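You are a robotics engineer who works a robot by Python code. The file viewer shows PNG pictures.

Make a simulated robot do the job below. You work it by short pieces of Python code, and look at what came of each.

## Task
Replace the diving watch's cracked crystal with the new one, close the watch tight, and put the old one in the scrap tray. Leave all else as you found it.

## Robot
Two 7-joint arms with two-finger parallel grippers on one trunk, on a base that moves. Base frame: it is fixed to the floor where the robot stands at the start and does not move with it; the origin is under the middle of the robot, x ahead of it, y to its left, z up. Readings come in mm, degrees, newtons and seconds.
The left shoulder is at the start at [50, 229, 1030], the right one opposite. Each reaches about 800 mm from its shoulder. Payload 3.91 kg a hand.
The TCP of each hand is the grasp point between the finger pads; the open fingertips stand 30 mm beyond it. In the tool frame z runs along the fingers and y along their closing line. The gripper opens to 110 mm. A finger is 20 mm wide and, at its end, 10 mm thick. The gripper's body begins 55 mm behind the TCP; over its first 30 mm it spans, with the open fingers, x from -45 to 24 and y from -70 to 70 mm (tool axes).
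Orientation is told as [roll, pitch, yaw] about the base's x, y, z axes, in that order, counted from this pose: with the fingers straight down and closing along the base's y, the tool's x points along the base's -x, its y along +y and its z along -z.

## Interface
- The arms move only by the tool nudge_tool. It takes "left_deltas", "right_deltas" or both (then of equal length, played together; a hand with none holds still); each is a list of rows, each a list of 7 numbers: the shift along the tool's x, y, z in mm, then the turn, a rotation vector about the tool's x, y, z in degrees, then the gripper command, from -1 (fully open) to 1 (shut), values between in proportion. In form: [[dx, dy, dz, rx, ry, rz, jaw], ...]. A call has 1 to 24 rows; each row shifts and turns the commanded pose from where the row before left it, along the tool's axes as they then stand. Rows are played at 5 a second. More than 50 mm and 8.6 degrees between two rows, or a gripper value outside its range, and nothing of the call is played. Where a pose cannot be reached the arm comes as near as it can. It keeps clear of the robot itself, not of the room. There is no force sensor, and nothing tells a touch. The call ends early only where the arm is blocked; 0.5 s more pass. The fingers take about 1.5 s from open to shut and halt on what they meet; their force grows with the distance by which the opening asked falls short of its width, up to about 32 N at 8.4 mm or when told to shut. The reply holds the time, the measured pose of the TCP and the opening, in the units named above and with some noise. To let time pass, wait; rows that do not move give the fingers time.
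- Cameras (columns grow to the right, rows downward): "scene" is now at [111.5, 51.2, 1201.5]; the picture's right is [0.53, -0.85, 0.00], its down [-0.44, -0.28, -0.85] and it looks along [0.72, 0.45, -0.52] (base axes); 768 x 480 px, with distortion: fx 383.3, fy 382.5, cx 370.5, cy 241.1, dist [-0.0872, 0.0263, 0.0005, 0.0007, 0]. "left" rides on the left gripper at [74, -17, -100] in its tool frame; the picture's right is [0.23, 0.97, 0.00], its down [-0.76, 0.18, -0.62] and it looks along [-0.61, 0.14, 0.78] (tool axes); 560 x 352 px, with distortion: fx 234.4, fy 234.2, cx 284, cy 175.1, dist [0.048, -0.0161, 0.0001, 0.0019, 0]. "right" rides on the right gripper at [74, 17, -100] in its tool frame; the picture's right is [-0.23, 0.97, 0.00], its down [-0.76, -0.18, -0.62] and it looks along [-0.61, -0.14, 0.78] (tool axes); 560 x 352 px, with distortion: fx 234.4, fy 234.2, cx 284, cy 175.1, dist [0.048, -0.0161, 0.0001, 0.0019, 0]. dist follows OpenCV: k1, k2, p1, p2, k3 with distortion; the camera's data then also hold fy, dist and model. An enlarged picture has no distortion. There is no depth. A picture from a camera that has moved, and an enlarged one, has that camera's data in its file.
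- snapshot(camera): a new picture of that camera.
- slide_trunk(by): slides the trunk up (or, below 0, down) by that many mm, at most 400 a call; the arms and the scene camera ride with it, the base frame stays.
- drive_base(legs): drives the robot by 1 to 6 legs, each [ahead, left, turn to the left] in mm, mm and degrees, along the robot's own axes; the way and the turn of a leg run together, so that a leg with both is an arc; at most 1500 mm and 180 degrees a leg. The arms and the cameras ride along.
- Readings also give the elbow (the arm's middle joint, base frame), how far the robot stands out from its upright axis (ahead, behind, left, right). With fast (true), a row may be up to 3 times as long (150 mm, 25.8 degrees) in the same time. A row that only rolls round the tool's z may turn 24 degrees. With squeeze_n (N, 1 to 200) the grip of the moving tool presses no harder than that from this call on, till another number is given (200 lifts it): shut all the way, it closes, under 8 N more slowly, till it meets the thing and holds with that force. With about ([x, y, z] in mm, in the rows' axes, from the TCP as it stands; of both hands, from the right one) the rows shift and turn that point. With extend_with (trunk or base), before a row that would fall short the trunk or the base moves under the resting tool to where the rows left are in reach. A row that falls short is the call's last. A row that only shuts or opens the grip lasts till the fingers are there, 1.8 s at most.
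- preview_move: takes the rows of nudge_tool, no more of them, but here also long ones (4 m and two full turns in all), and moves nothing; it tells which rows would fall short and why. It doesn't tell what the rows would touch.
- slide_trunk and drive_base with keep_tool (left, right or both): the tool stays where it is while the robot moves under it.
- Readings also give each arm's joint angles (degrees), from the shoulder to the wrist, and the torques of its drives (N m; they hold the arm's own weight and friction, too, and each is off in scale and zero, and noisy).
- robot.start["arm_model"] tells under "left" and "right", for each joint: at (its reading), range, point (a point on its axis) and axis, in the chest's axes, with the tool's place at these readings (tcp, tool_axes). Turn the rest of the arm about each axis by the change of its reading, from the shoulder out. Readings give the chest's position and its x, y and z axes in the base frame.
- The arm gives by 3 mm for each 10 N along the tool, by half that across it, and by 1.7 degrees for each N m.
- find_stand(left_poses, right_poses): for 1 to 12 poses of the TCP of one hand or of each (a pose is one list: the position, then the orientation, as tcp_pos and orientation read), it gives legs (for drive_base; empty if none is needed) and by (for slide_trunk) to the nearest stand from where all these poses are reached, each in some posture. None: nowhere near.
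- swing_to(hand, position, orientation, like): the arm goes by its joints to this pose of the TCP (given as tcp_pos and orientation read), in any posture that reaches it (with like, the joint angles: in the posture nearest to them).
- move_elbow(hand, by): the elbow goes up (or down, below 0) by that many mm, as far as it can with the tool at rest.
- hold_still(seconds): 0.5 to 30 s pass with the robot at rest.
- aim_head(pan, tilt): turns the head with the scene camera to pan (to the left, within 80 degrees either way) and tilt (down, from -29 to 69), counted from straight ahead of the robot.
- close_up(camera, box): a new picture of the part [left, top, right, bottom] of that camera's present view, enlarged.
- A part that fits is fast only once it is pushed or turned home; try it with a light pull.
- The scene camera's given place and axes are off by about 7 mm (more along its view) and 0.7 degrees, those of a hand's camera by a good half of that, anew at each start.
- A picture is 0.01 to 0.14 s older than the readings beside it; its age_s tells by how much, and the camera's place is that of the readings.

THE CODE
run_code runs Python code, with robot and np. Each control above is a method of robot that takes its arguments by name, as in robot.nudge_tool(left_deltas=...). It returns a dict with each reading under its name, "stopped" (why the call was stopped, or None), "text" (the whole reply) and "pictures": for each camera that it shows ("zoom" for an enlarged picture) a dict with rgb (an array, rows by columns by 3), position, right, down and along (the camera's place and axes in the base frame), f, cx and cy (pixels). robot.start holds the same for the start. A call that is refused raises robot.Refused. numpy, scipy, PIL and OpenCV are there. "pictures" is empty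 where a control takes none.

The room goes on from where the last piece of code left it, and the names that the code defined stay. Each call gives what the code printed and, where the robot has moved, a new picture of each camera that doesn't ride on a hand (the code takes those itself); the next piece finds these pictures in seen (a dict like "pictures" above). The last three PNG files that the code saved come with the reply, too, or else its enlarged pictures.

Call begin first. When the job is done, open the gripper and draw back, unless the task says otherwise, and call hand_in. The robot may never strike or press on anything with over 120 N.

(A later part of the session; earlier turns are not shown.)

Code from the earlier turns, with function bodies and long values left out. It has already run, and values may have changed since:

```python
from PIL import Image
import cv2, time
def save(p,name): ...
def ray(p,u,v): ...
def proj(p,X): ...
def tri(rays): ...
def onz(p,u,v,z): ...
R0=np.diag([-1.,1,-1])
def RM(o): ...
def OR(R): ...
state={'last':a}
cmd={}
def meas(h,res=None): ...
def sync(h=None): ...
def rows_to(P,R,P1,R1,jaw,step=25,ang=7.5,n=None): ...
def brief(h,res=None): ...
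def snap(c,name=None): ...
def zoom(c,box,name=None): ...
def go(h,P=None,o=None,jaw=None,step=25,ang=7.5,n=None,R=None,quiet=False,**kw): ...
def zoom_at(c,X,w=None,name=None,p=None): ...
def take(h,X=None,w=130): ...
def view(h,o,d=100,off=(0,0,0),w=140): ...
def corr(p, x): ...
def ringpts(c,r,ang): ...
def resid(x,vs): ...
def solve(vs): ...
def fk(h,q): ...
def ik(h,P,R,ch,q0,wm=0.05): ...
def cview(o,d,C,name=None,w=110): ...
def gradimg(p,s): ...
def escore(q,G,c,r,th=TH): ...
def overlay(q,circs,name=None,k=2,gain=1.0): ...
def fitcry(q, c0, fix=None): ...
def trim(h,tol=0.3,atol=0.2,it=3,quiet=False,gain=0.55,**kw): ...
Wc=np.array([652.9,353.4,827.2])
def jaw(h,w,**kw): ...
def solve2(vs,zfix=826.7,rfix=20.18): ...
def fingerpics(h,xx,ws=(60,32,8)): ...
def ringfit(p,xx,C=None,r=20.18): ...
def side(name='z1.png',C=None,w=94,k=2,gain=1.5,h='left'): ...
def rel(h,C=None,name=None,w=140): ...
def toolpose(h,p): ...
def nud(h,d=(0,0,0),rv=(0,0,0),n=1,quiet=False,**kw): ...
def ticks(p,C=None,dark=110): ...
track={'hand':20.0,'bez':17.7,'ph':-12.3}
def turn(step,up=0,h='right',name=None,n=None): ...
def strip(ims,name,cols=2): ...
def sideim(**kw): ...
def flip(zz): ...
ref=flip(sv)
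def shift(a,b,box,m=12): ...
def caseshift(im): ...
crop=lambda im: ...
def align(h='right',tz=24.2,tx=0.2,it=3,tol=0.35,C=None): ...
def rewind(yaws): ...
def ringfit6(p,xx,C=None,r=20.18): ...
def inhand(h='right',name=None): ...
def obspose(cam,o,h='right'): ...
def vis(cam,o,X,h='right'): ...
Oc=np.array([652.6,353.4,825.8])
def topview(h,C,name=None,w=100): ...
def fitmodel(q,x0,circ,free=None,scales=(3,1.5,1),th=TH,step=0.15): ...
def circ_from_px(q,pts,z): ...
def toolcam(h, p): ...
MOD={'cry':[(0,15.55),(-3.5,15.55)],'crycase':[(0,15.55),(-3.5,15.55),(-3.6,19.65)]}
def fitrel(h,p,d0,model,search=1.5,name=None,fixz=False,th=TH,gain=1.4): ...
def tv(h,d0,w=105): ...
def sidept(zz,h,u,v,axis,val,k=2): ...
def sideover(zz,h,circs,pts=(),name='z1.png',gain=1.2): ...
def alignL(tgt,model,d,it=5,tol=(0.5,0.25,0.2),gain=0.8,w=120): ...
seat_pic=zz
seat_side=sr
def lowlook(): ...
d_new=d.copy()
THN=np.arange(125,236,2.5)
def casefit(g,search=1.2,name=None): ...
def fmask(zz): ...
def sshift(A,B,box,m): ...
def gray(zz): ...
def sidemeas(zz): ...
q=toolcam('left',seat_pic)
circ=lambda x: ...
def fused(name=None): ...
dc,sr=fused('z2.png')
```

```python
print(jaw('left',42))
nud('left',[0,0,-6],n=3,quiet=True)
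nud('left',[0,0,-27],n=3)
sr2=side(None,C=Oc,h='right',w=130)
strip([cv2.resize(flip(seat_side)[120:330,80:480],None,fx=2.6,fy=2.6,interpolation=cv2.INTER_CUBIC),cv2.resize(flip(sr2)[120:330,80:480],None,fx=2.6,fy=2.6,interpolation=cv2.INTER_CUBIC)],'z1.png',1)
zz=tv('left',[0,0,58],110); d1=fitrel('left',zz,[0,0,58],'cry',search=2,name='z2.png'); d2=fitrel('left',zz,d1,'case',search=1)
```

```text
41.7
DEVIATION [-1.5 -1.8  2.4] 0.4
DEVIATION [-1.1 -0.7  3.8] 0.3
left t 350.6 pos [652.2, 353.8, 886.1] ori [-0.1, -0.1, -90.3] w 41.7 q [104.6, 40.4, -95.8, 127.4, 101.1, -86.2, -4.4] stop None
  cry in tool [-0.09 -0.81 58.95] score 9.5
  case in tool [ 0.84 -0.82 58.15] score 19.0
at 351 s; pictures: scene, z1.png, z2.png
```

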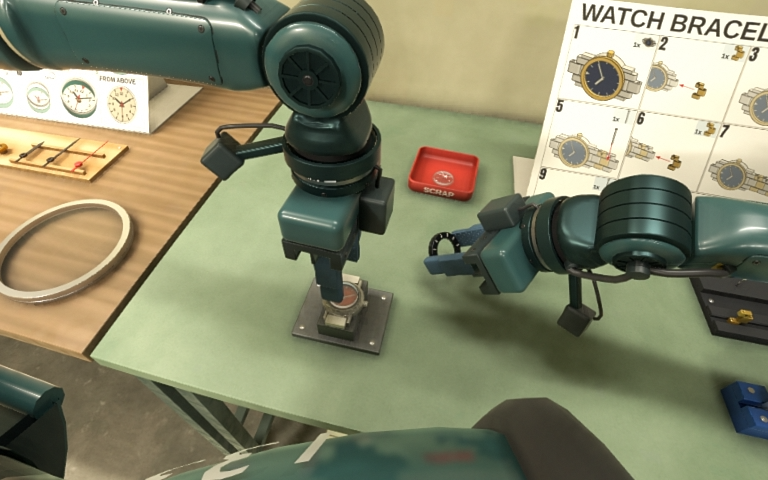

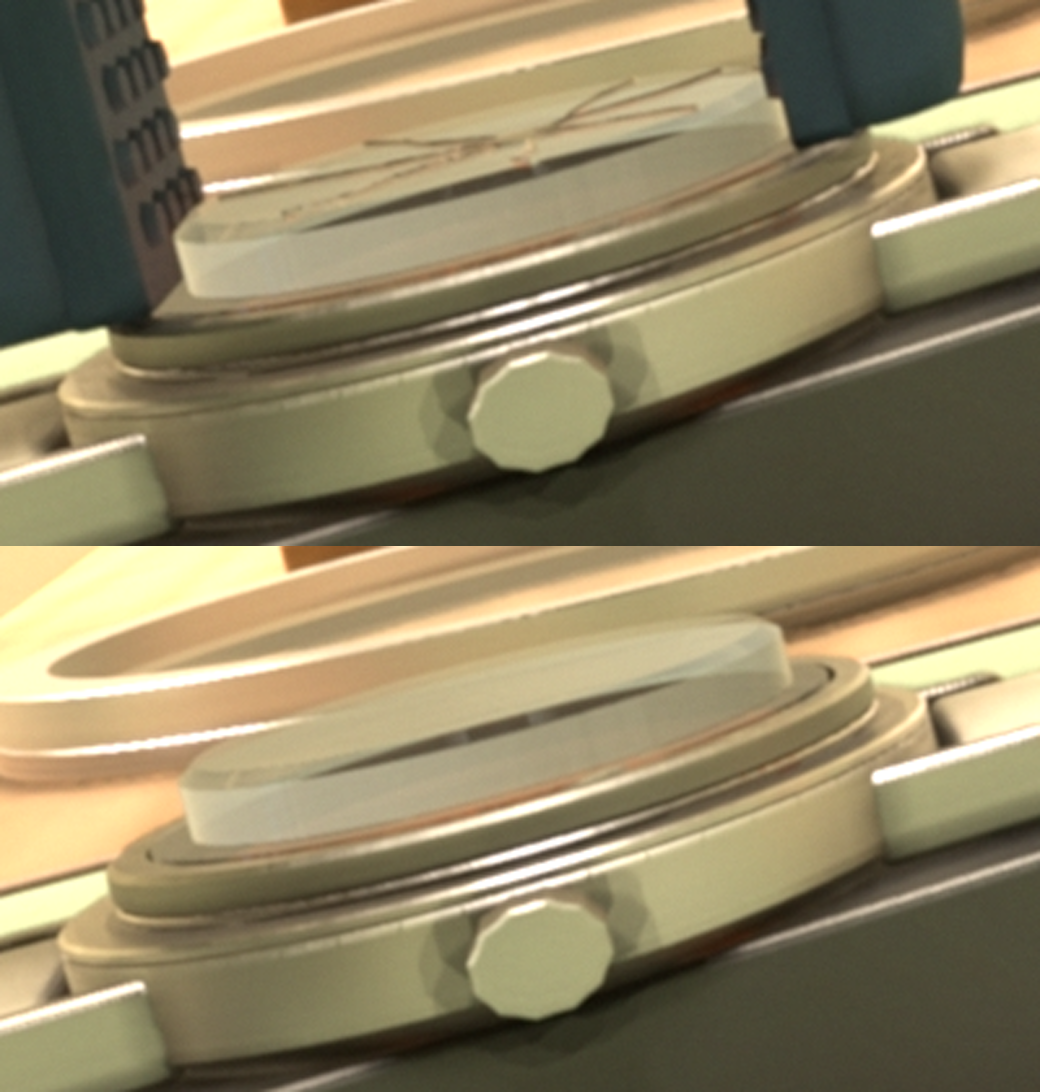

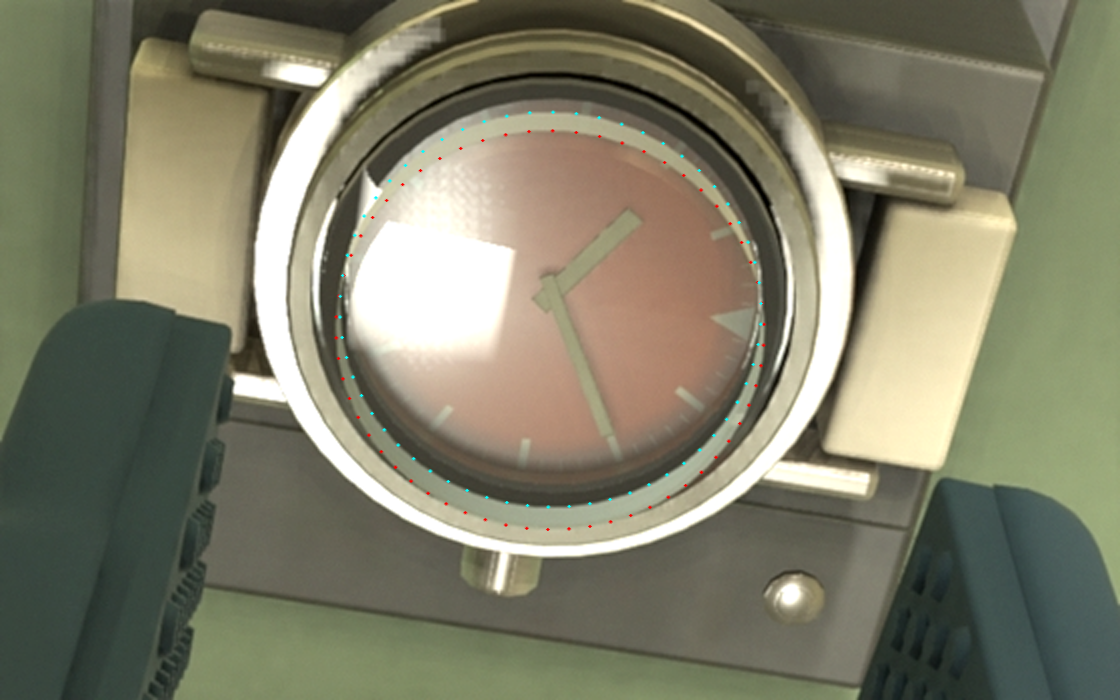

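```python
P,R=cmd['left']; go('left',P,[0,0,0],quiet=True)
def both(g,name=None,w=125):
    zz=tv('left',g,w); a_=fitrel('left',zz,g,'case',search=2,name=name); b_=fitrel('left',zz,a_,'cry',search=.8,fixz=True); return a_,b_
a_,b_=both([0,0,58])
nud('left',[a_[0]-0.5,a_[1],a_[2]-33],n=4,quiet=True)
a_,b_=both([0.5,0,33])
nud('left',[a_[0]-0.5,(a_[1]+.15)*0.6,a_[2]-27.0],n=3,quiet=True)
a_,b_=both([0.5,0,27],'z2.png')
sr2=side('z1.png',C=Oc,h='right',w=130,gain=1.2)
```

```text
DEVIATION [-1.3 -0.6  3.9] 0.2
  case in tool [ 1.75 -1.12 57.73] score 11.4
  cry in tool [ 1.75 -1.42 57.73] score 10.0
DEVIATION [-1.3 -2.8  1.9] 0.5
  case in tool [-0.4   0.95 33.54] score 10.9
  cry in tool [-0.2   0.69 33.54] score 12.0
DEVIATION [-3.3 -0.8  2.6] 0.5
  case in tool [-0.14 -0.4  27.36] score 11.2
  cry in tool [ 0.09 -0.7  27.36] score 12.2
at 356 s; pictures: scene, z2.png, z1.png
```

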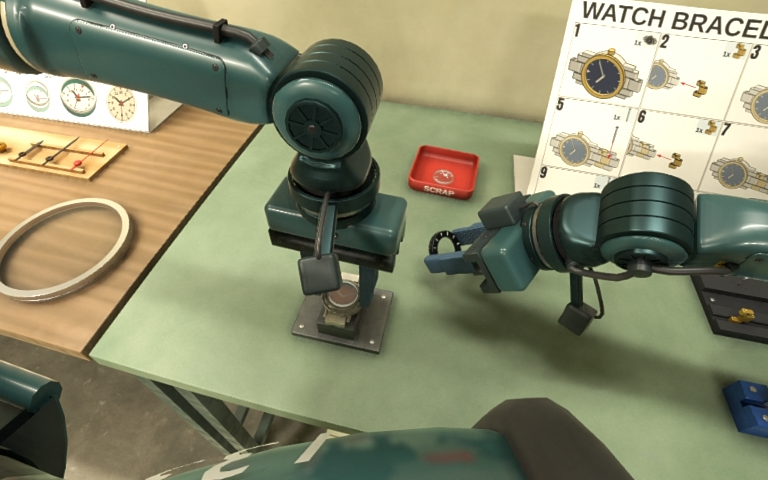

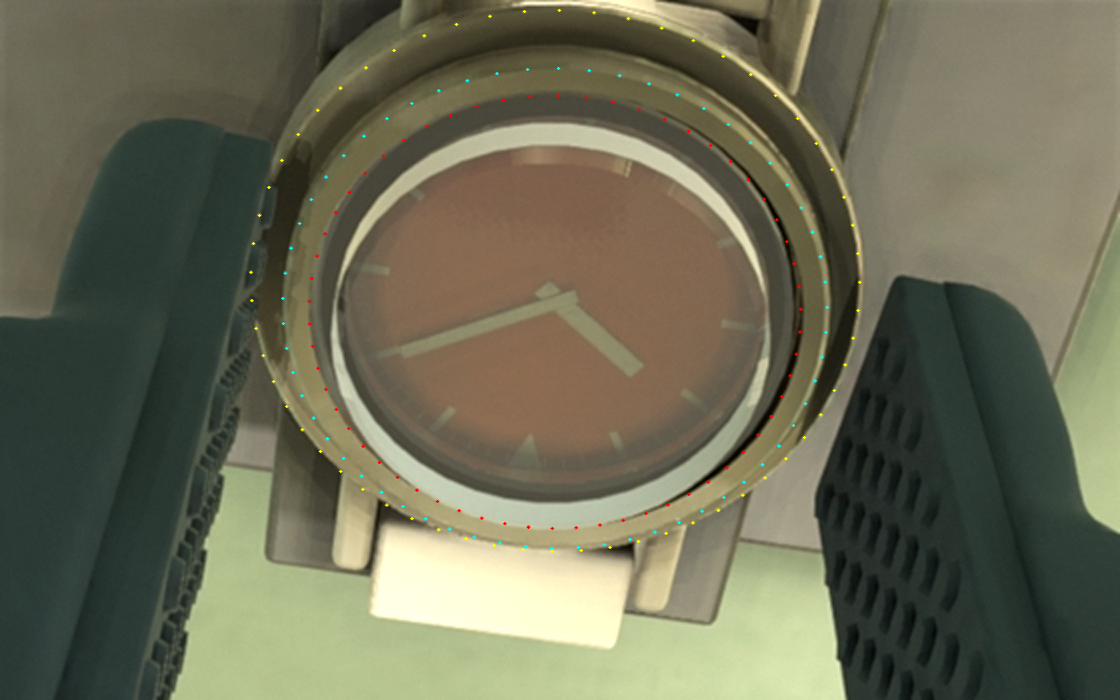

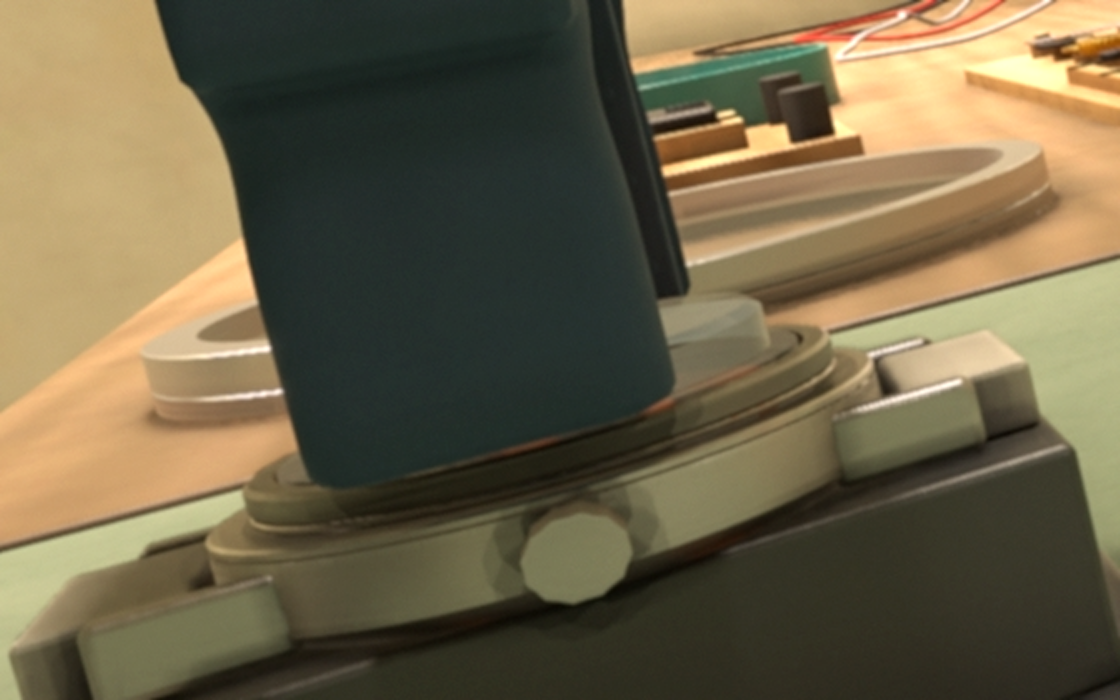

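```python
ok=False
for i in range(10):
    ey=a_[1]+0.15; ez=a_[2]-26.8
    if abs(ey)<0.13 and -0.7<ez<0.7: ok=True; break
    nud('left',[0.05,np.clip(ey*0.5,-.25,.25),np.clip(ez*0.4,-.25,.25)],quiet=True)
    a_,b_=both(a_)
print(ok)
if ok:
    print(jaw('left',0,squeeze_n=2)); state['last']=robot.hold_still(seconds=0.6); brief('left')
    print(jaw('left',42))
    a_,b_=both(a_,'z2.png')
```

```text
DEVIATION [-3.1 -0.7  2.9] 0.5
  case in tool [ 0.05 -0.39 27.28] score 10.5
  cry in tool [ 0.28 -0.71 27.28] score 11.5
DEVIATION [-3.1 -0.6  3.1] 0.5
  case in tool [ 0.05 -0.44 27.43] score 11.0
  cry in tool [ 0.26 -0.72 27.43] score 11.9
DEVIATION [-3.  -0.4  3.4] 0.5
  case in tool [ 0.09 -0.4  27.29] score 10.9
  cry in tool [ 0.33 -0.73 27.29] score 11.9
DEVIATION [-2.1 -1.9  3. ] 0.5
  case in tool [ 1.1   0.47 25.55] score 10.9
  cry in tool [ 1.01  0.14 25.55] score 10.7
DEVIATION [-1.8 -0.6  2.3] 0.5
  case in tool [ 0.1  -0.48 26.35] score 11.5
  cry in tool [ 0.33 -0.79 26.35] score 12.5
DEVIATION [-1.8 -0.5  2.2] 0.5
  case in tool [ 0.1  -0.46 26.34] score 11.2
  cry in tool [ 0.33 -0.76 26.34] score 12.1
DEVIATION [-1.6 -0.3  2. ] 0.5
  case in tool [ 0.1  -0.45 26.42] score 11.6
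  cry in tool [ 0.32 -0.74 26.42] score 12.7
  case in tool [ 0.14 -0.43 26.36] score 11.0
  cry in tool [ 0.37 -0.73 26.36] score 11.9
DEVIATION [-2.  -1.2  3.1] 0.5
  case in tool [ 0.35  0.58 27.28] score 11.5
  cry in tool [ 0.57  0.3  27.28] score 12.5
DEVIATION [-1.9 -1.4  3.4] 0.5
  case in tool [ 0.43  0.55 27.38] score 11.3
  cry in tool [ 0.66  0.29 27.38] score 12.1
False
at 359 s; pictures: scene, 1106_zoom.png, 1109_zoom.png, 1112_zoom.png
```

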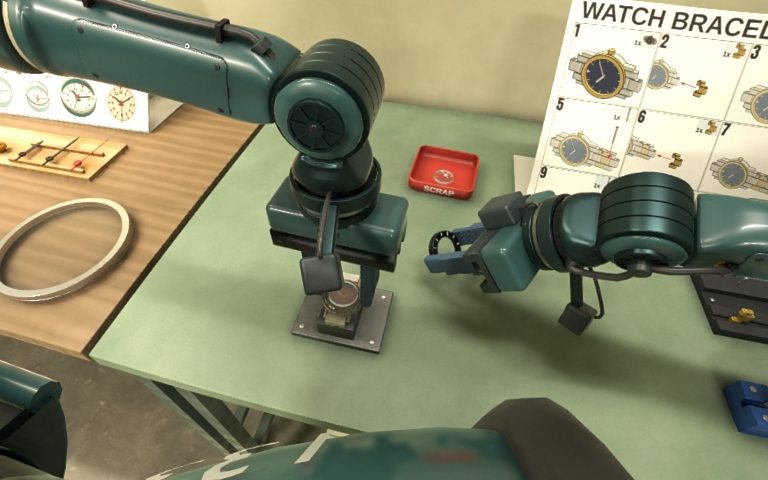

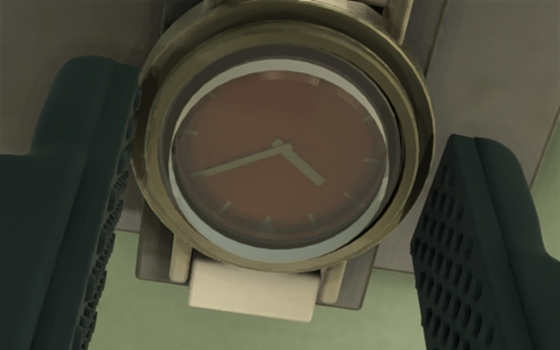

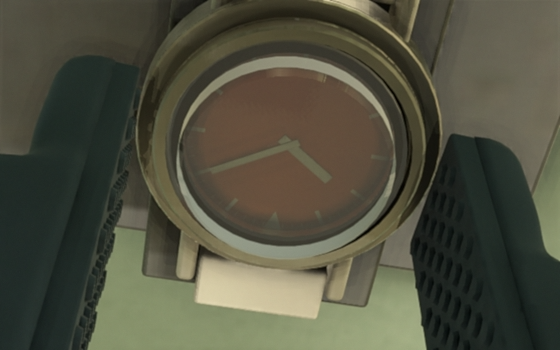

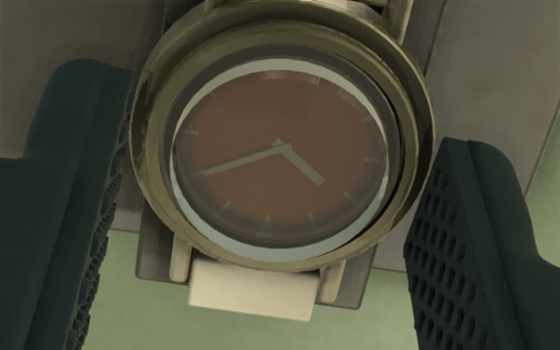

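```python
P,R=cmd['left']; go('left',P+[0,0,6],R=R,quiet=True); go('left',P+[0,0,6],[0,0,-35],quiet=True); go('left',P,[0,0,-35],quiet=True)
a_,b_=both([0.3,0,27])
ok=False
for i in range(9):
    ey=a_[1]+0.15; ez=a_[2]-26.8
    if abs(ey)<0.16 and -0.9<ez<0.7: ok=True; break
    nud('left',[0.5*(-1)**(i//2),np.clip(ey*0.6,-.4,.4),np.clip(ez*0.5,-.4,.4)],rv=[0,0,2*(-1)**(i//3)],quiet=True)
    a_,b_=both(a_)
print(ok)
if ok:
    print(jaw('left',0,squeeze_n=2)); state['last']=robot.hold_still(seconds=0.6); brief('left')
    print(jaw('left',42))
a_,b_=both(a_,'z2.png')
```

```text
DEVIATION [-0.7 -2.5  1.7] 0.5
  case in tool [ 0.88  1.16 26.86] score 11.1
  cry in tool [ 0.89  0.78 26.86] score 11.8
DEVIATION [-1.7 -2.   4.3] 0.2
  case in tool [ 0.32  0.7  27.9 ] score 11.5
  cry in tool [ 0.31  0.33 27.9 ] score 11.9
DEVIATION [-1.6 -1.1  2.8] 0.3
  case in tool [-0.19  0.18 26.63] score 11.8
  cry in tool [-0.21 -0.14 26.63] score 12.2
DEVIATION [-2.1 -1.   2.7] 0.3
  case in tool [-0.15  0.26 26.59] score 12.0
  cry in tool [-0.19 -0.08 26.59] score 12.3
DEVIATION [-0.2 -2.4  2.9] 0.4
  case in tool [ 1.2  -0.12 26.72] score 11.4
  cry in tool [ 1.22 -0.47 26.72] score 12.3
True
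30.3
left t 365.2 pos [653.0, 351.9, 853.5] ori [-0.1, 0.2, -39.3] w 30.3 q [104.6, 39.6, -102.4, 128.0, 97.1, -80.7, 47.1] stop None
42.4
  case in tool [ 1.13  0.04 26.85] score 11.4
  cry in tool [ 1.17 -0.21 26.85] score 12.1
at 366 s; pictures: scene, z2.png
```

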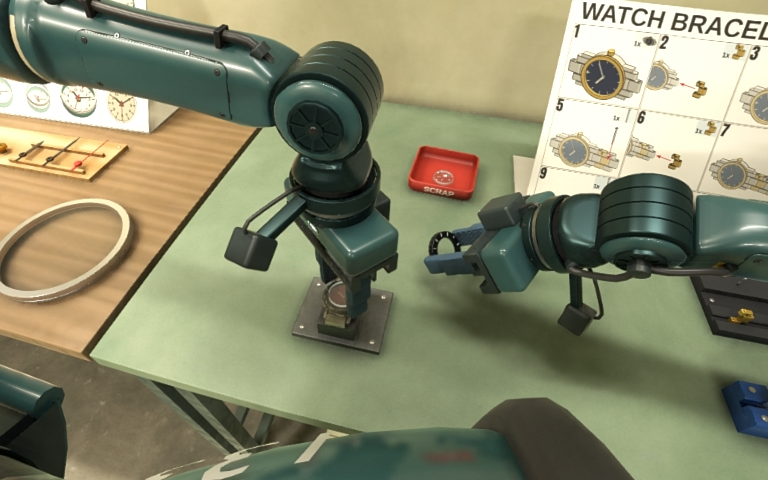

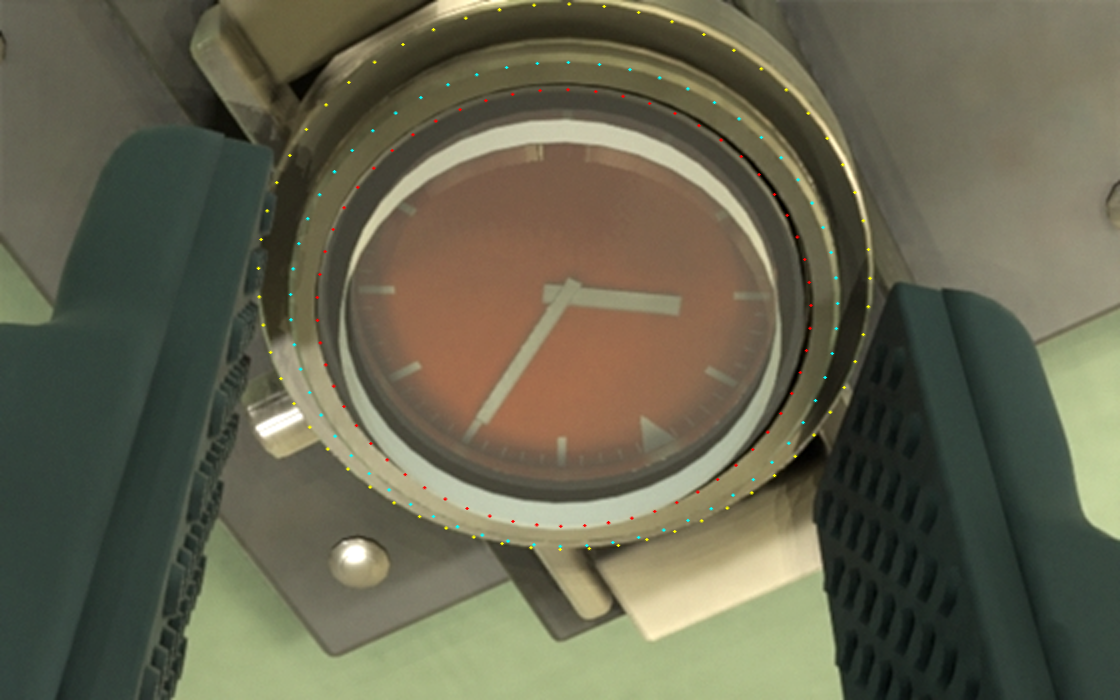

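```python
nud('left',[0,0,-8],n=3,quiet=True); nud('left',[0,0,-40],n=3,quiet=True)
jaw('left',110,squeeze_n=200)
go('left',[653,420,915],[0,0,-70],quiet=True)
go('left',[653,490,900],[0,-35,-90],quiet=True)
go('left',[654.5,485,850],[0,-50,-90])
P,R=cmd['right']; go('right',P+[0,0,35],R=R,step=10,quiet=True)
go('right',[660,235,885],[0,0,55],step=12,ang=5)
d_b,_,_=inhand(name='z0.png')
go('right',[653,353,878],[0,0,60],step=10)
d_b,_,_=inhand(name='z2.png')
sv3=side('z1.png',w=94,C=Wc+[0,0,6])
```

```text
DEVIATION [-1.4 -1.6  2.4] 0.4
DEVIATION [ 0.1 -0.3  3.7] 0.5
left t 372.9 pos [654.9, 485.0, 852.3] ori [0.0, -50.1, -90.2] w 109.3 q [87.0, 88.6, -98.4, 121.2, 132.9, -58.9, -75.6] stop None
DEVIATION [-0.   0.2 -3.8] 0.5
DEVIATION [ 2.6  0.  -0.5] 0.6
right t 376.6 pos [662.6, 235.0, 884.5] ori [0.1, -0.2, 55.6] w 46.4 q [107.6, 16.8, -98.7, 112.8, -75.7, 80.3, -141.8] stop None
  inhand [ 0.13  0.01 22.04] tilt [-0.02 -0.54] ph 14.6 n 11 e 1.35 w 46.4
right t 379.4 pos [653.3, 353.7, 875.8] ori [-0.1, 0.1, 60.4] w 46.4 q [104.9, -5.4, -97.1, 93.4, -75.6, 81.0, -143.4] stop None
  inhand [ 0.45  0.12 21.56] tilt [-0.11 -0.24] ph -10.62 n 11 e 0.5 w 46.4
at 379 s; pictures: scene, z0.png, z2.png, z1.png
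```

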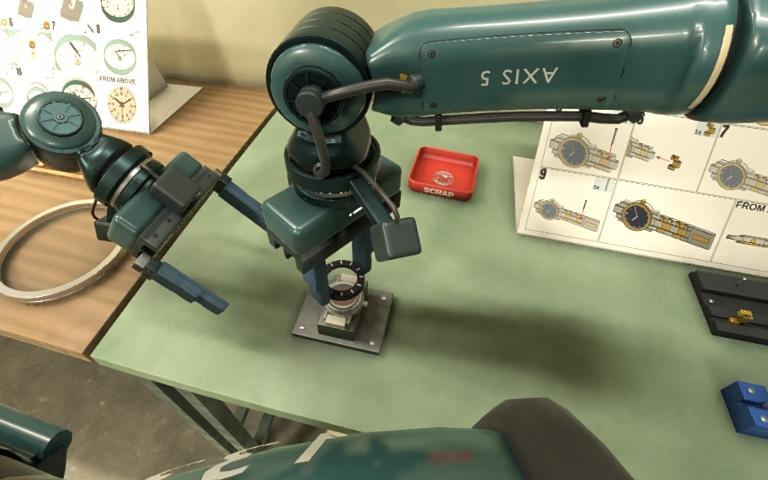

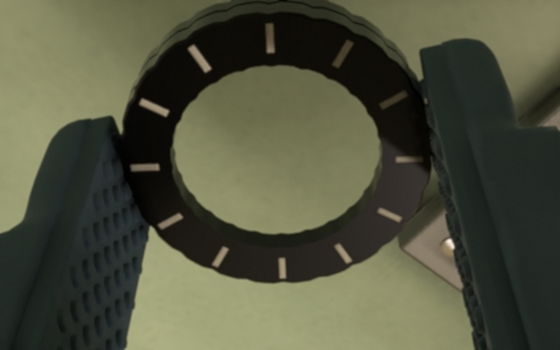

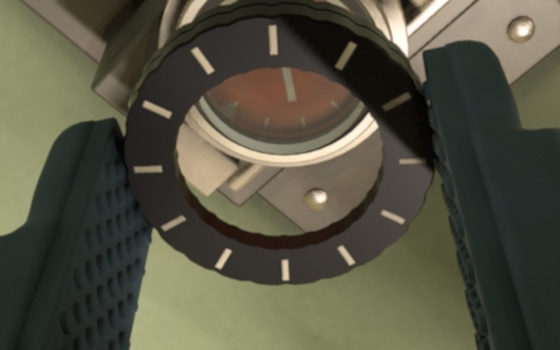

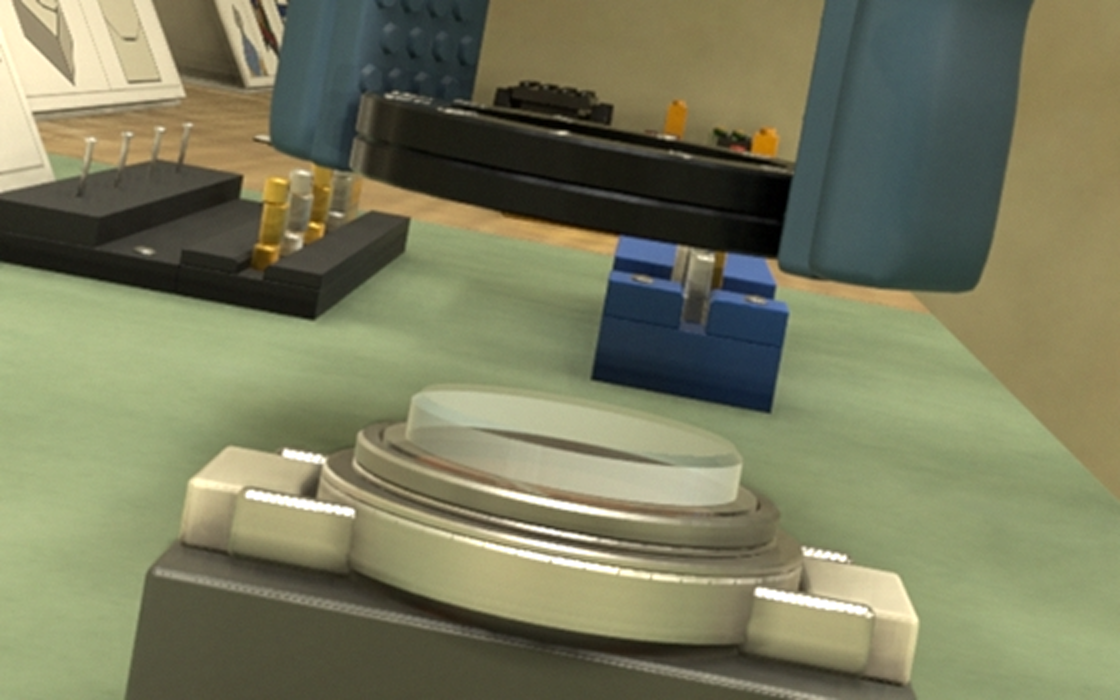

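```python
nud('right',[0,0,19],n=4)
d_b,_,_=inhand()
zz=tv('right',[0.3,0,26],150); q=toolcam('right',zz)
g=np.array([0.3,0,21.9+2.9+6])
circ=lambda c:[(c+[0,0,dz],r) for dz,r in ((0,15.55),(-3.5,15.55),(-3.6,19.6),(-6.87,22.31))]
overlay(q,circ(R0@g),'z2.png',k=2,gain=1.6)
sv3=side('z1.png',w=94)
zs=zoom_at('scene',Wc,128,'z0.png')
```

```text
DEVIATION [-1.2  0.  -3.8] 0.6
right t 380.7 pos [651.8, 353.0, 855.2] ori [-0.1, -0.2, 60.6] w 46.4 q [103.3, -5.5, -98.8, 94.0, -77.4, 79.3, -142.9] stop None
  inhand [ 0.39  0.11 21.65] tilt [ 0.01 -0.28] ph -10.54 n 11 e 0.62 w 46.4
at 381 s; pictures: scene, z2.png, z1.png, z0.png
```

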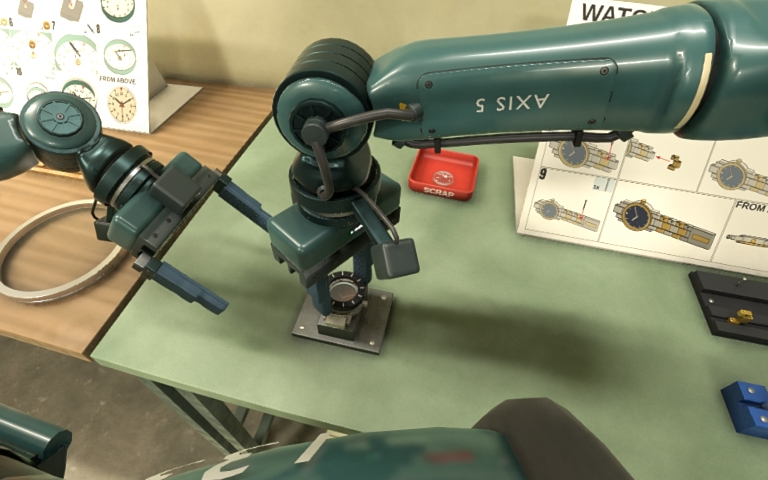

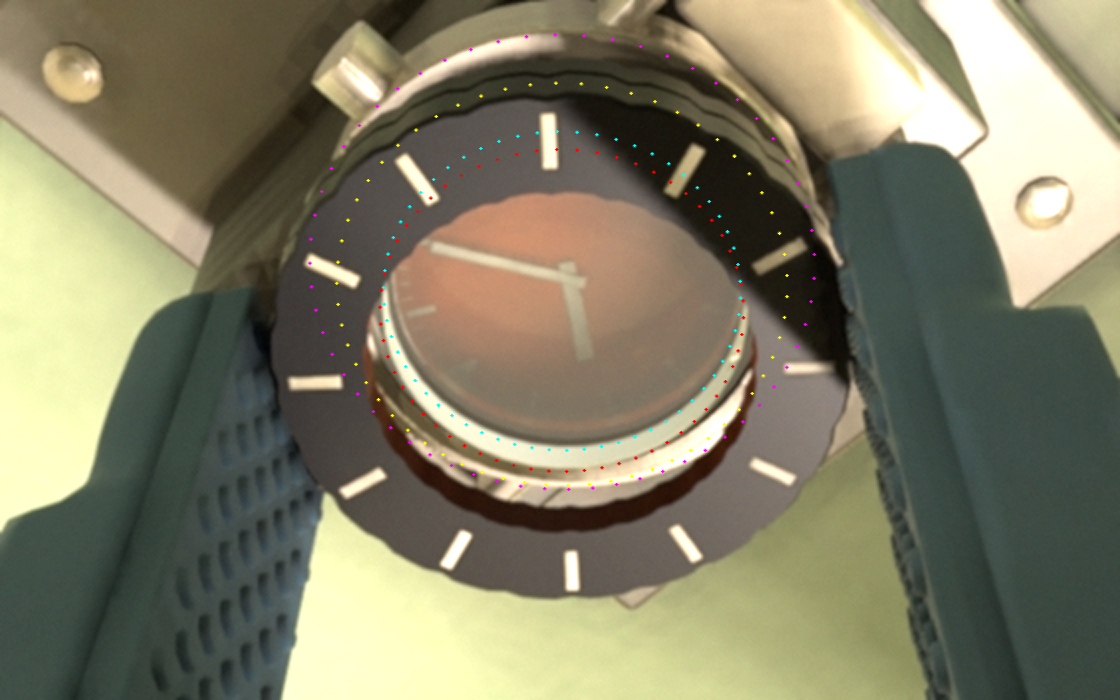

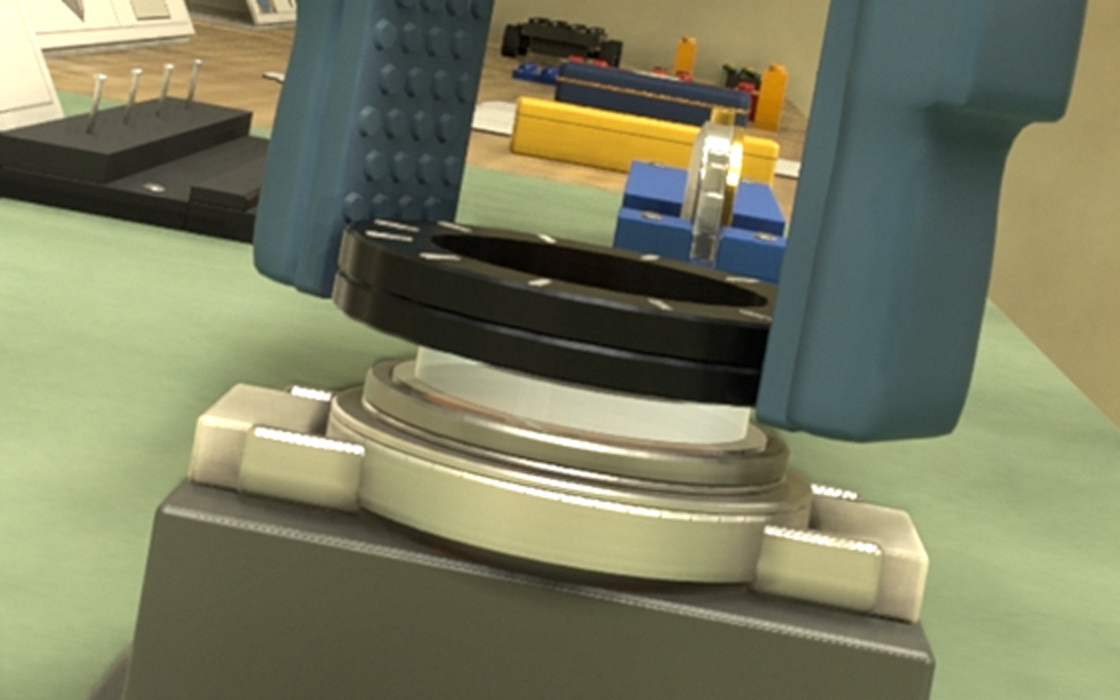

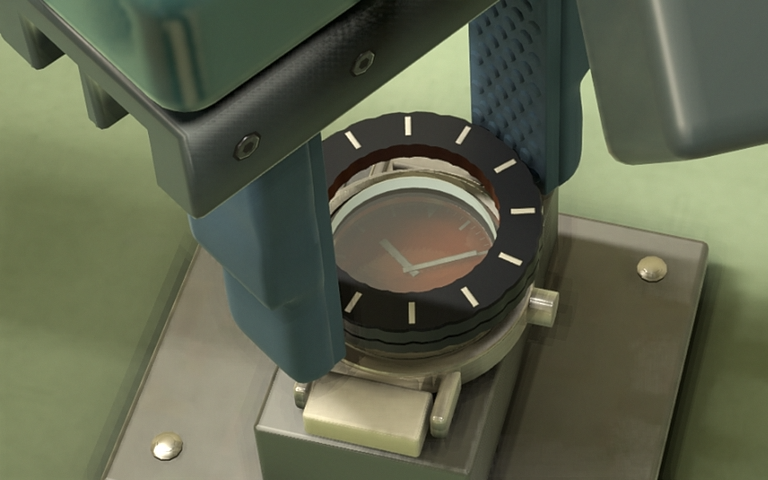

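```python
bz_ref=sv3; h_ref=6.1
def dmask(zz): return np.clip((85-gray(zz))/25,0,1)
def bezmeas(name=None):
    time.sleep(.2)
    s_=side(None,w=94)
    hs,_=sshift(gray(bz_ref),gray(s_),(66,232,112,280),(15,15,15))
    cs,_=sshift(gray(bz_ref),gray(s_),(122,212,186,240),(15,15,15))
    s,sc=sshift(gray(bz_ref),gray(s_),(168,104,232,150),(20,15,45))
    A=sidept(bz_ref,'left',400,250,1,353.3); B=sidept(bz_ref,'left',400+2*(s[0]-cs[0]),250+2*(s[1]-cs[1]),1,353.3)
    h=h_ref+B[2]-A[2]; lat=0.15+B[0]-A[0]
    zz=tv('right',[0.3,0,24],150); q=toolcam('right',zz); zt=21.8+2.9+h
    circ=lambda x:[(np.array([x[0],x[1],-zt])+[0,0,dz],r) for dz,r in ((0,15.55),(-3.5,15.55))]
    th=np.arange(-70,71,2.5); G=gradimg(q,1.3); best=max(((sum(escore(q,G,c,r,th[::2]) for c,r in circ([x,y])),x,y) for x in np.arange(-1.8,1.3,.25) for y in np.arange(-1.5,1.6,.3)))
    x,s2=fitmodel(q,best[1:],circ,scales=(.9,),th=th,step=.1)
    if name: overlay(q,circ(x),name,k=2,gain=1.6)
    off=np.array([-x[0]-0.3,x[1]-0.03,h]); wo=cmd['right'][1]@off
    print(f'  h {h:.2f} off(tool) {off[:2].round(2)} world case-bezel {wo[:2].round(2)} side x {-lat:.2f} case {((cs-hs)/5.4).round(2)} sc {sc:.2f} {s2:.1f} T {state["last"]["right_joint torques"]}')
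    return off,s_
off,s_=bezmeas()
for i in range(6):
    if off[2]<3.6 and np.abs(off[:2]).max()<0.4: break
    nud('right',np.r_[np.clip(off[:2]*0.5,-.4,.4),np.clip((off[2]-3.2)*0.6,-.3,1.2)],quiet=True); off,s_=bezmeas()
off,s_=bezmeas('z2.png'); Image.fromarray(cv2.resize(flip(s_),None,fx=2,fy=2)).save('z1.png')
```

```text
h 6.10 off(tool) [0.31 0.4 ] world case-bezel [-0.5  -0.07] side x -0.15 case [ 0. -0.] sc 1.00 11.9 T [9.52, 1.91, 5.41, -1.24, -0.13, -0.05, 0.07]
DEVIATION [-0.6 -0.2 -3. ] 0.5
  h 5.24 off(tool) [0.03 0.59] world case-bezel [-0.53  0.27] side x -0.01 case [-0.03 -0.01] sc 0.95 12.3 T [8.63, 0.57, 5.43, -1.33, -0.13, -0.12, 0.02]
DEVIATION [-0.8 -1.7 -2.4] 0.5
  h 4.08 off(tool) [-0.72 -0.29] world case-bezel [0.61 0.48] side x 1.07 case [-0.05 -0.01] sc 0.94 13.4 T [8.63, 0.93, 5.48, -1.18, -0.21, -0.08, 0.01]
DEVIATION [-0.8 -1.8 -2.8] 0.5
  h 2.87 off(tool) [0.09 0.49] world case-bezel [-0.47  0.17] side x -0.10 case [ 0. -0.] sc 0.90 13.2 T [8.74, 0.95, 5.24, -1.36, -0.08, -0.08, 0.02]
DEVIATION [-0.7 -1.9 -3. ] 0.5
  h 2.80 off(tool) [0.01 0.36] world case-bezel [-0.31  0.17] side x 0.14 case [-0.05 -0.01] sc 0.89 13.6 T [8.92, 0.81, 5.68, -1.35, -0.08, -0.03, 0.0]
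  h 2.80 off(tool) [0.01 0.36] world case-bezel [-0.31  0.17] side x 0.14 case [-0.05 -0.01] sc 0.88 13.6 T [8.92, 0.81, 5.68, -1.35, -0.08, -0.03, 0.0]
at 382 s; pictures: scene, z2.png, z1.png
```

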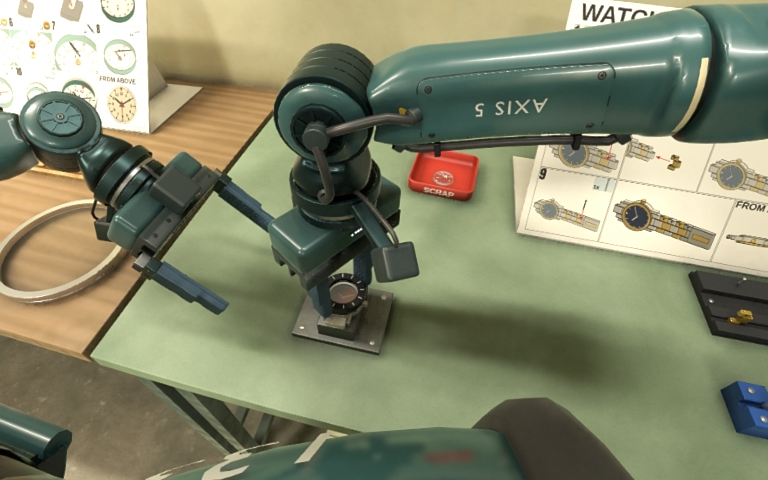

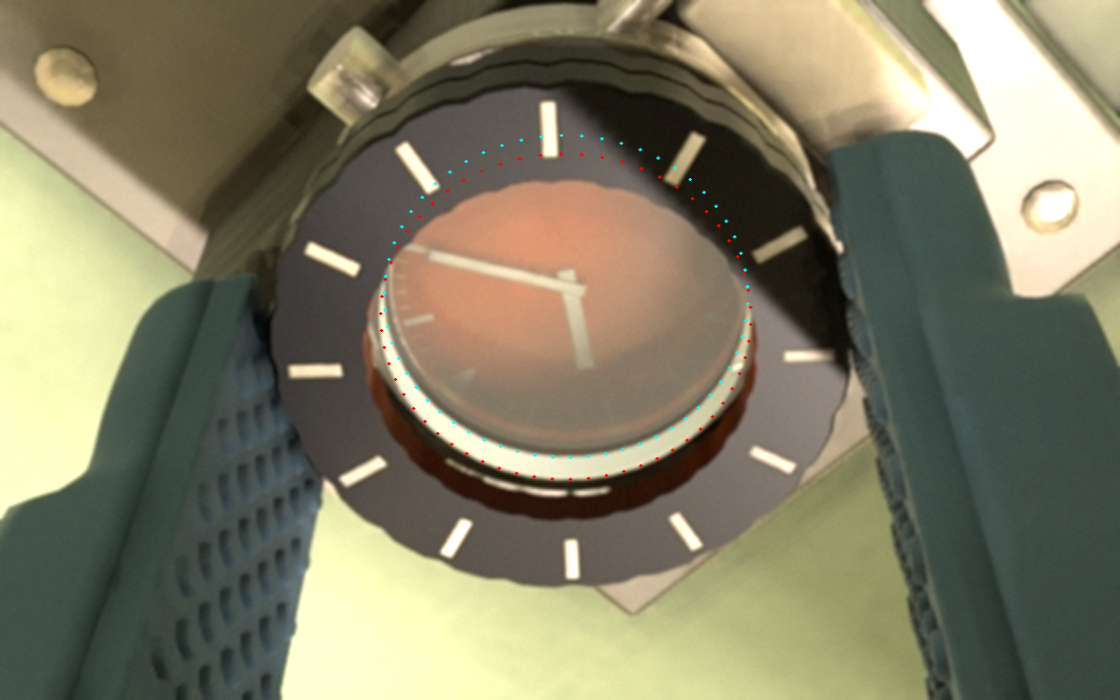

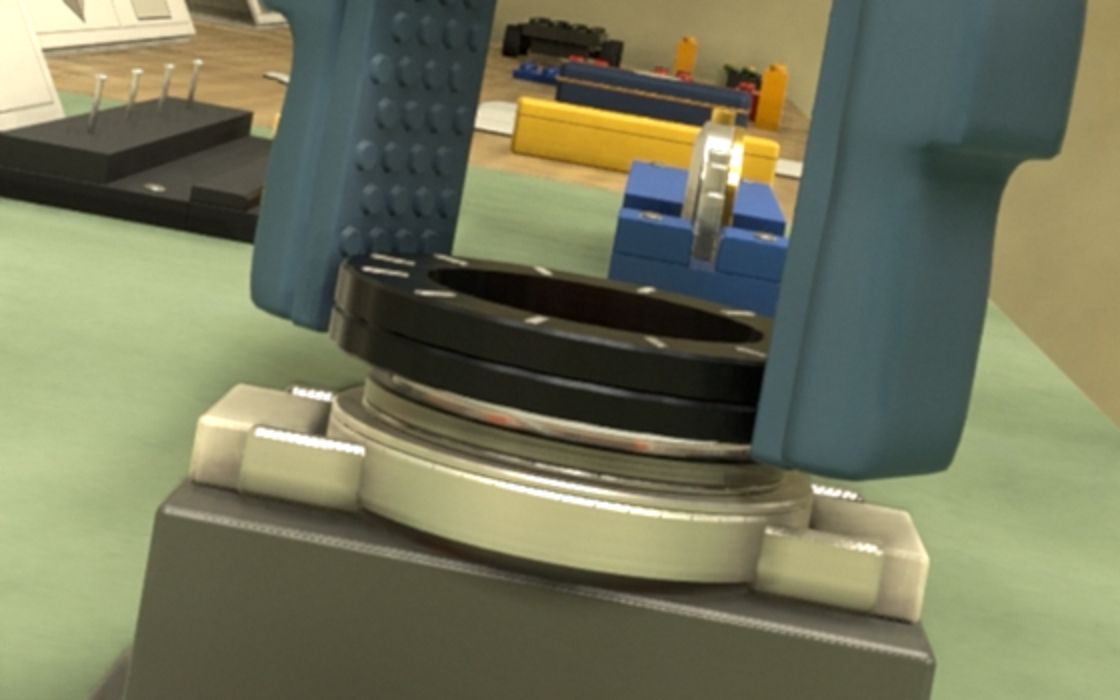

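```python
for i in range(9):
    if off[2]<0.15: break
    nud('right',np.r_[np.clip(off[:2]*0.3,-.2,.2),0.5],quiet=True); off,s_=bezmeas()
    d_,n_,_=inhand()
    if d_ is None or np.degrees(np.abs(n_[:2]).max())>1.5 or d_[2]<21.0: print('moved in hand'); break
off,s_=bezmeas('z2.png'); Image.fromarray(cv2.resize(flip(s_),None,fx=2,fy=2)).save('z1.png')
```

```text
DEVIATION [-0.7 -2.  -2.5] 0.5
  h 2.82 off(tool) [-0.03  0.31] world case-bezel [-0.26  0.18] side x 0.20 case [-0.03 -0.01] sc 0.87 13.1 T [8.85, 1.12, 5.62, -1.18, -0.05, -0.03, 0.03]
  inhand [ 0.07 -0.03 22.22] tilt [ 0.38 -0.1 ] ph -10.57 n 12 e 2.86 w 46.4
  h 1.56 off(tool) [ 0.73 -0.29] world case-bezel [-0.11 -0.78] side x 0.26 case [-0.1  -0.03] sc 0.82 14.1 T [8.57, 0.9, 5.7, -1.27, -0.04, 0.01, 0.02]
  inhand [ 0.35  0.11 21.68] tilt [ 0.01 -0.33] ph -10.55 n 11 e 0.48 w 46.4
DEVIATION [-1.1 -1.8 -3.7] 0.4
  h -0.07 off(tool) [ 0.35 -0.  ] world case-bezel [-0.17 -0.31] side x 0.38 case [-0.14 -0.53] sc 0.77 14.1 T [8.39, 0.46, 5.58, -0.94, -0.02, -0.08, 0.0]
  inhand [ 0.29  0.06 21.81] tilt [ 0.09 -0.34] ph -10.54 n 11 e 0.55 w 46.4
  h -0.07 off(tool) [ 0.35 -0.01] world case-bezel [-0.17 -0.31] side x 0.38 case [-0.14 -0.52] sc 0.77 14.0 T [8.39, 0.46, 5.58, -0.94, -0.02, -0.08, 0.0]
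at 384 s; pictures: scene, z2.png, z1.png
```

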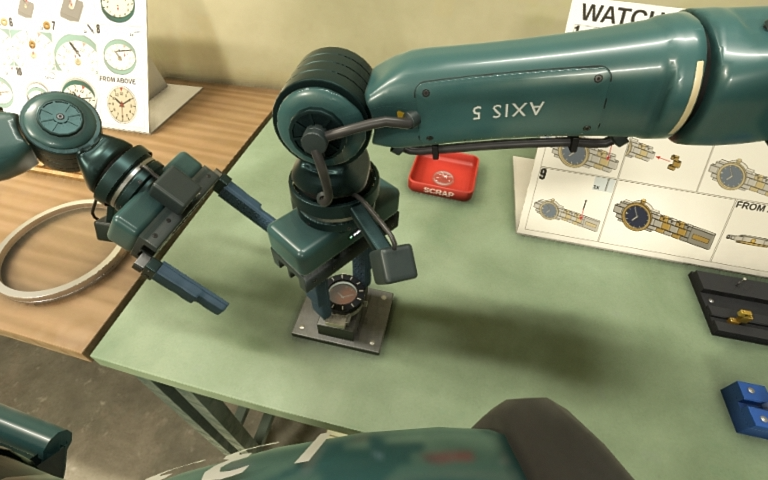

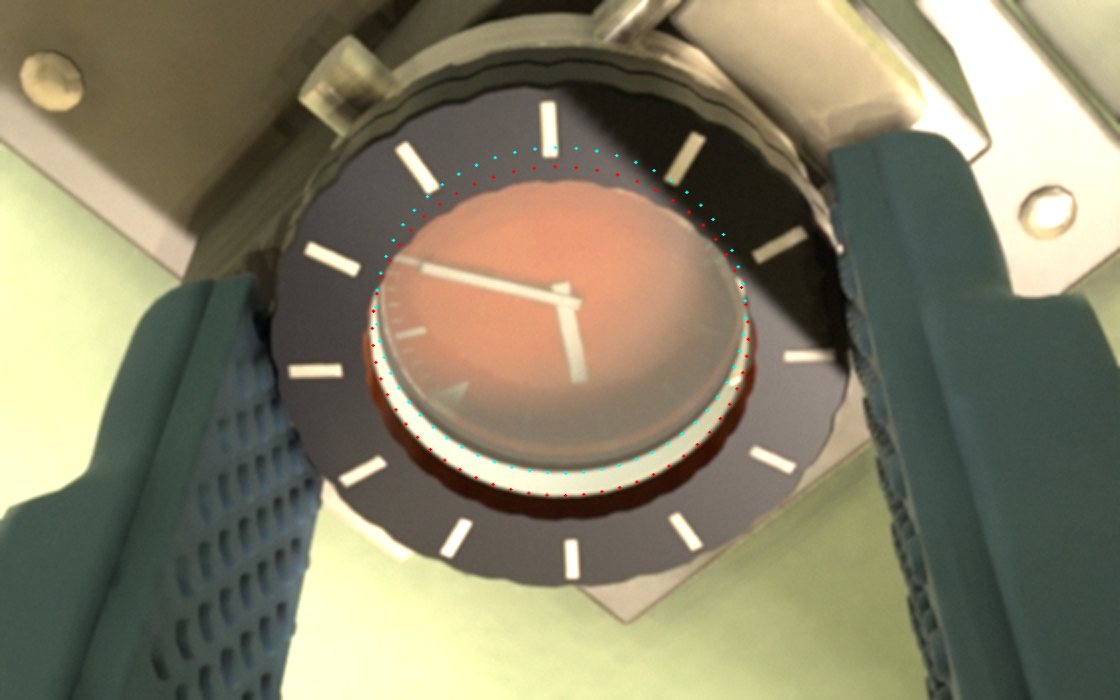

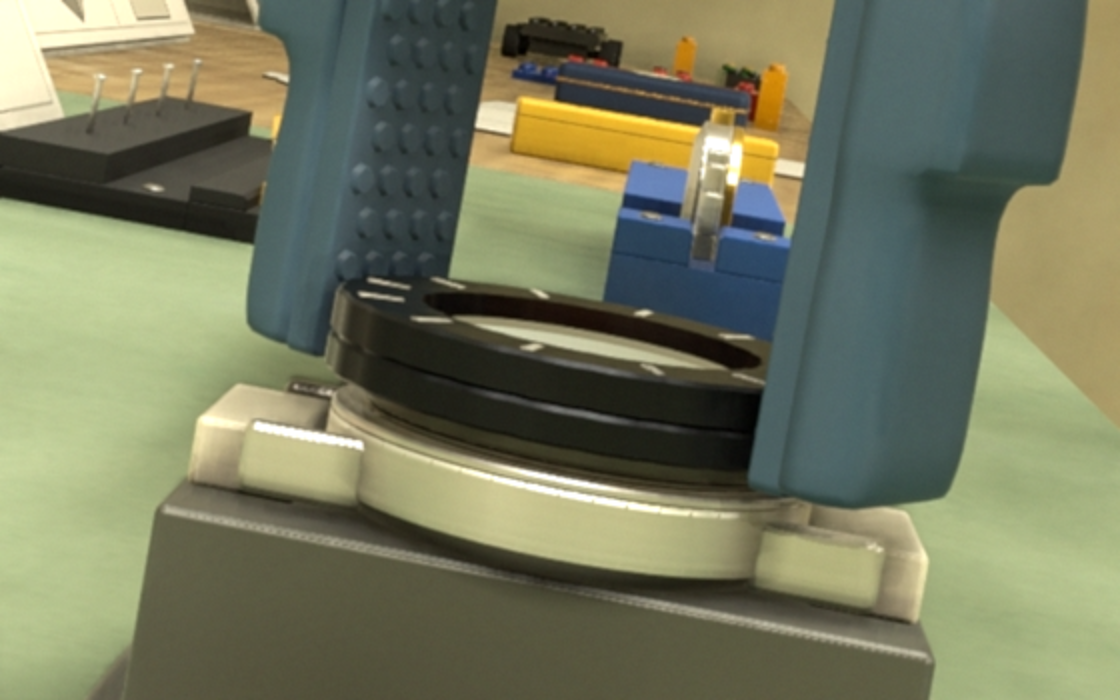

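```python
ref_old=ref; ref=flip(bz_ref); BX=dict(holder=(66,236,112,284),lugL=(122,212,186,236),lugR=(378,260,444,280))
track['bez']=-10.54; track['hand']=track['bez']-2.4; B0=track['bez']
nud('right',[0,0,0.4],quiet=True)
ims=[]
for i in range(4):
    turn(-20,up=-0.05); ims.append(sideim()); print('   case',caseshift(ims[-1]))
    if abs(track['hand']+2.4-track['bez'])>4: break
strip(ims,'z1.png')
```

```text
DEVIATION [-1.   0.1 -4.3] 0.5
DEVIATION [-0.9  0.4 -4.3] 0.5
hand -33 bez -30.5 lag -0.0 tool [ 0.29  0.02 21.88] z 826.7 pos [651.5, 353.7, 850.0] w 46.4 T [9.26, 0.9, 5.14, -1.61, 0.03, 0.0, 0.02] q7 -123.0
   case [array([-0.3, -0.2]), array([-0.08,  0.11])]
DEVIATION [-0.8 -0.8 -3.5] 0.5
hand -53 bez -50.5 lag -0.1 tool [ 0.34  0.04 21.82] z 828.0 pos [651.6, 352.5, 850.8] w 46.4 T [9.41, 1.22, 5.81, -1.57, -0.01, 0.02, -0.07] q7 -103.5
   case [array([-0.21, -1.11]), array([ 1.49, -0.56])]
DEVIATION [-0.8 -0.7 -3.7] 0.5
hand -73 bez -70.6 lag 0.0 tool [ 0.09 -0.04 22.25] z 826.5 pos [651.6, 352.6, 850.5] w 46.4 T [9.68, 1.67, 5.13, -2.04, 0.04, -0.15, 0.05] q7 -83.9
   case [array([-0.36, -0.76]), array([-0.47, -0.57])]
DEVIATION [-0.5 -0.7 -3.3] 0.4
hand -93 bez -90.7 lag 0.2 tool [ 0.17 -0.02 22.12] z 827.0 pos [651.9, 352.6, 850.9] w 46.4 T [9.14, 1.09, 5.36, -2.4, 0.22, -0.06, 0.06] q7 -64.5
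   case [array([-2.3 , -1.47]), array([-0.58, -1.09])]
at 388 s; pictures: scene, z1.png
```

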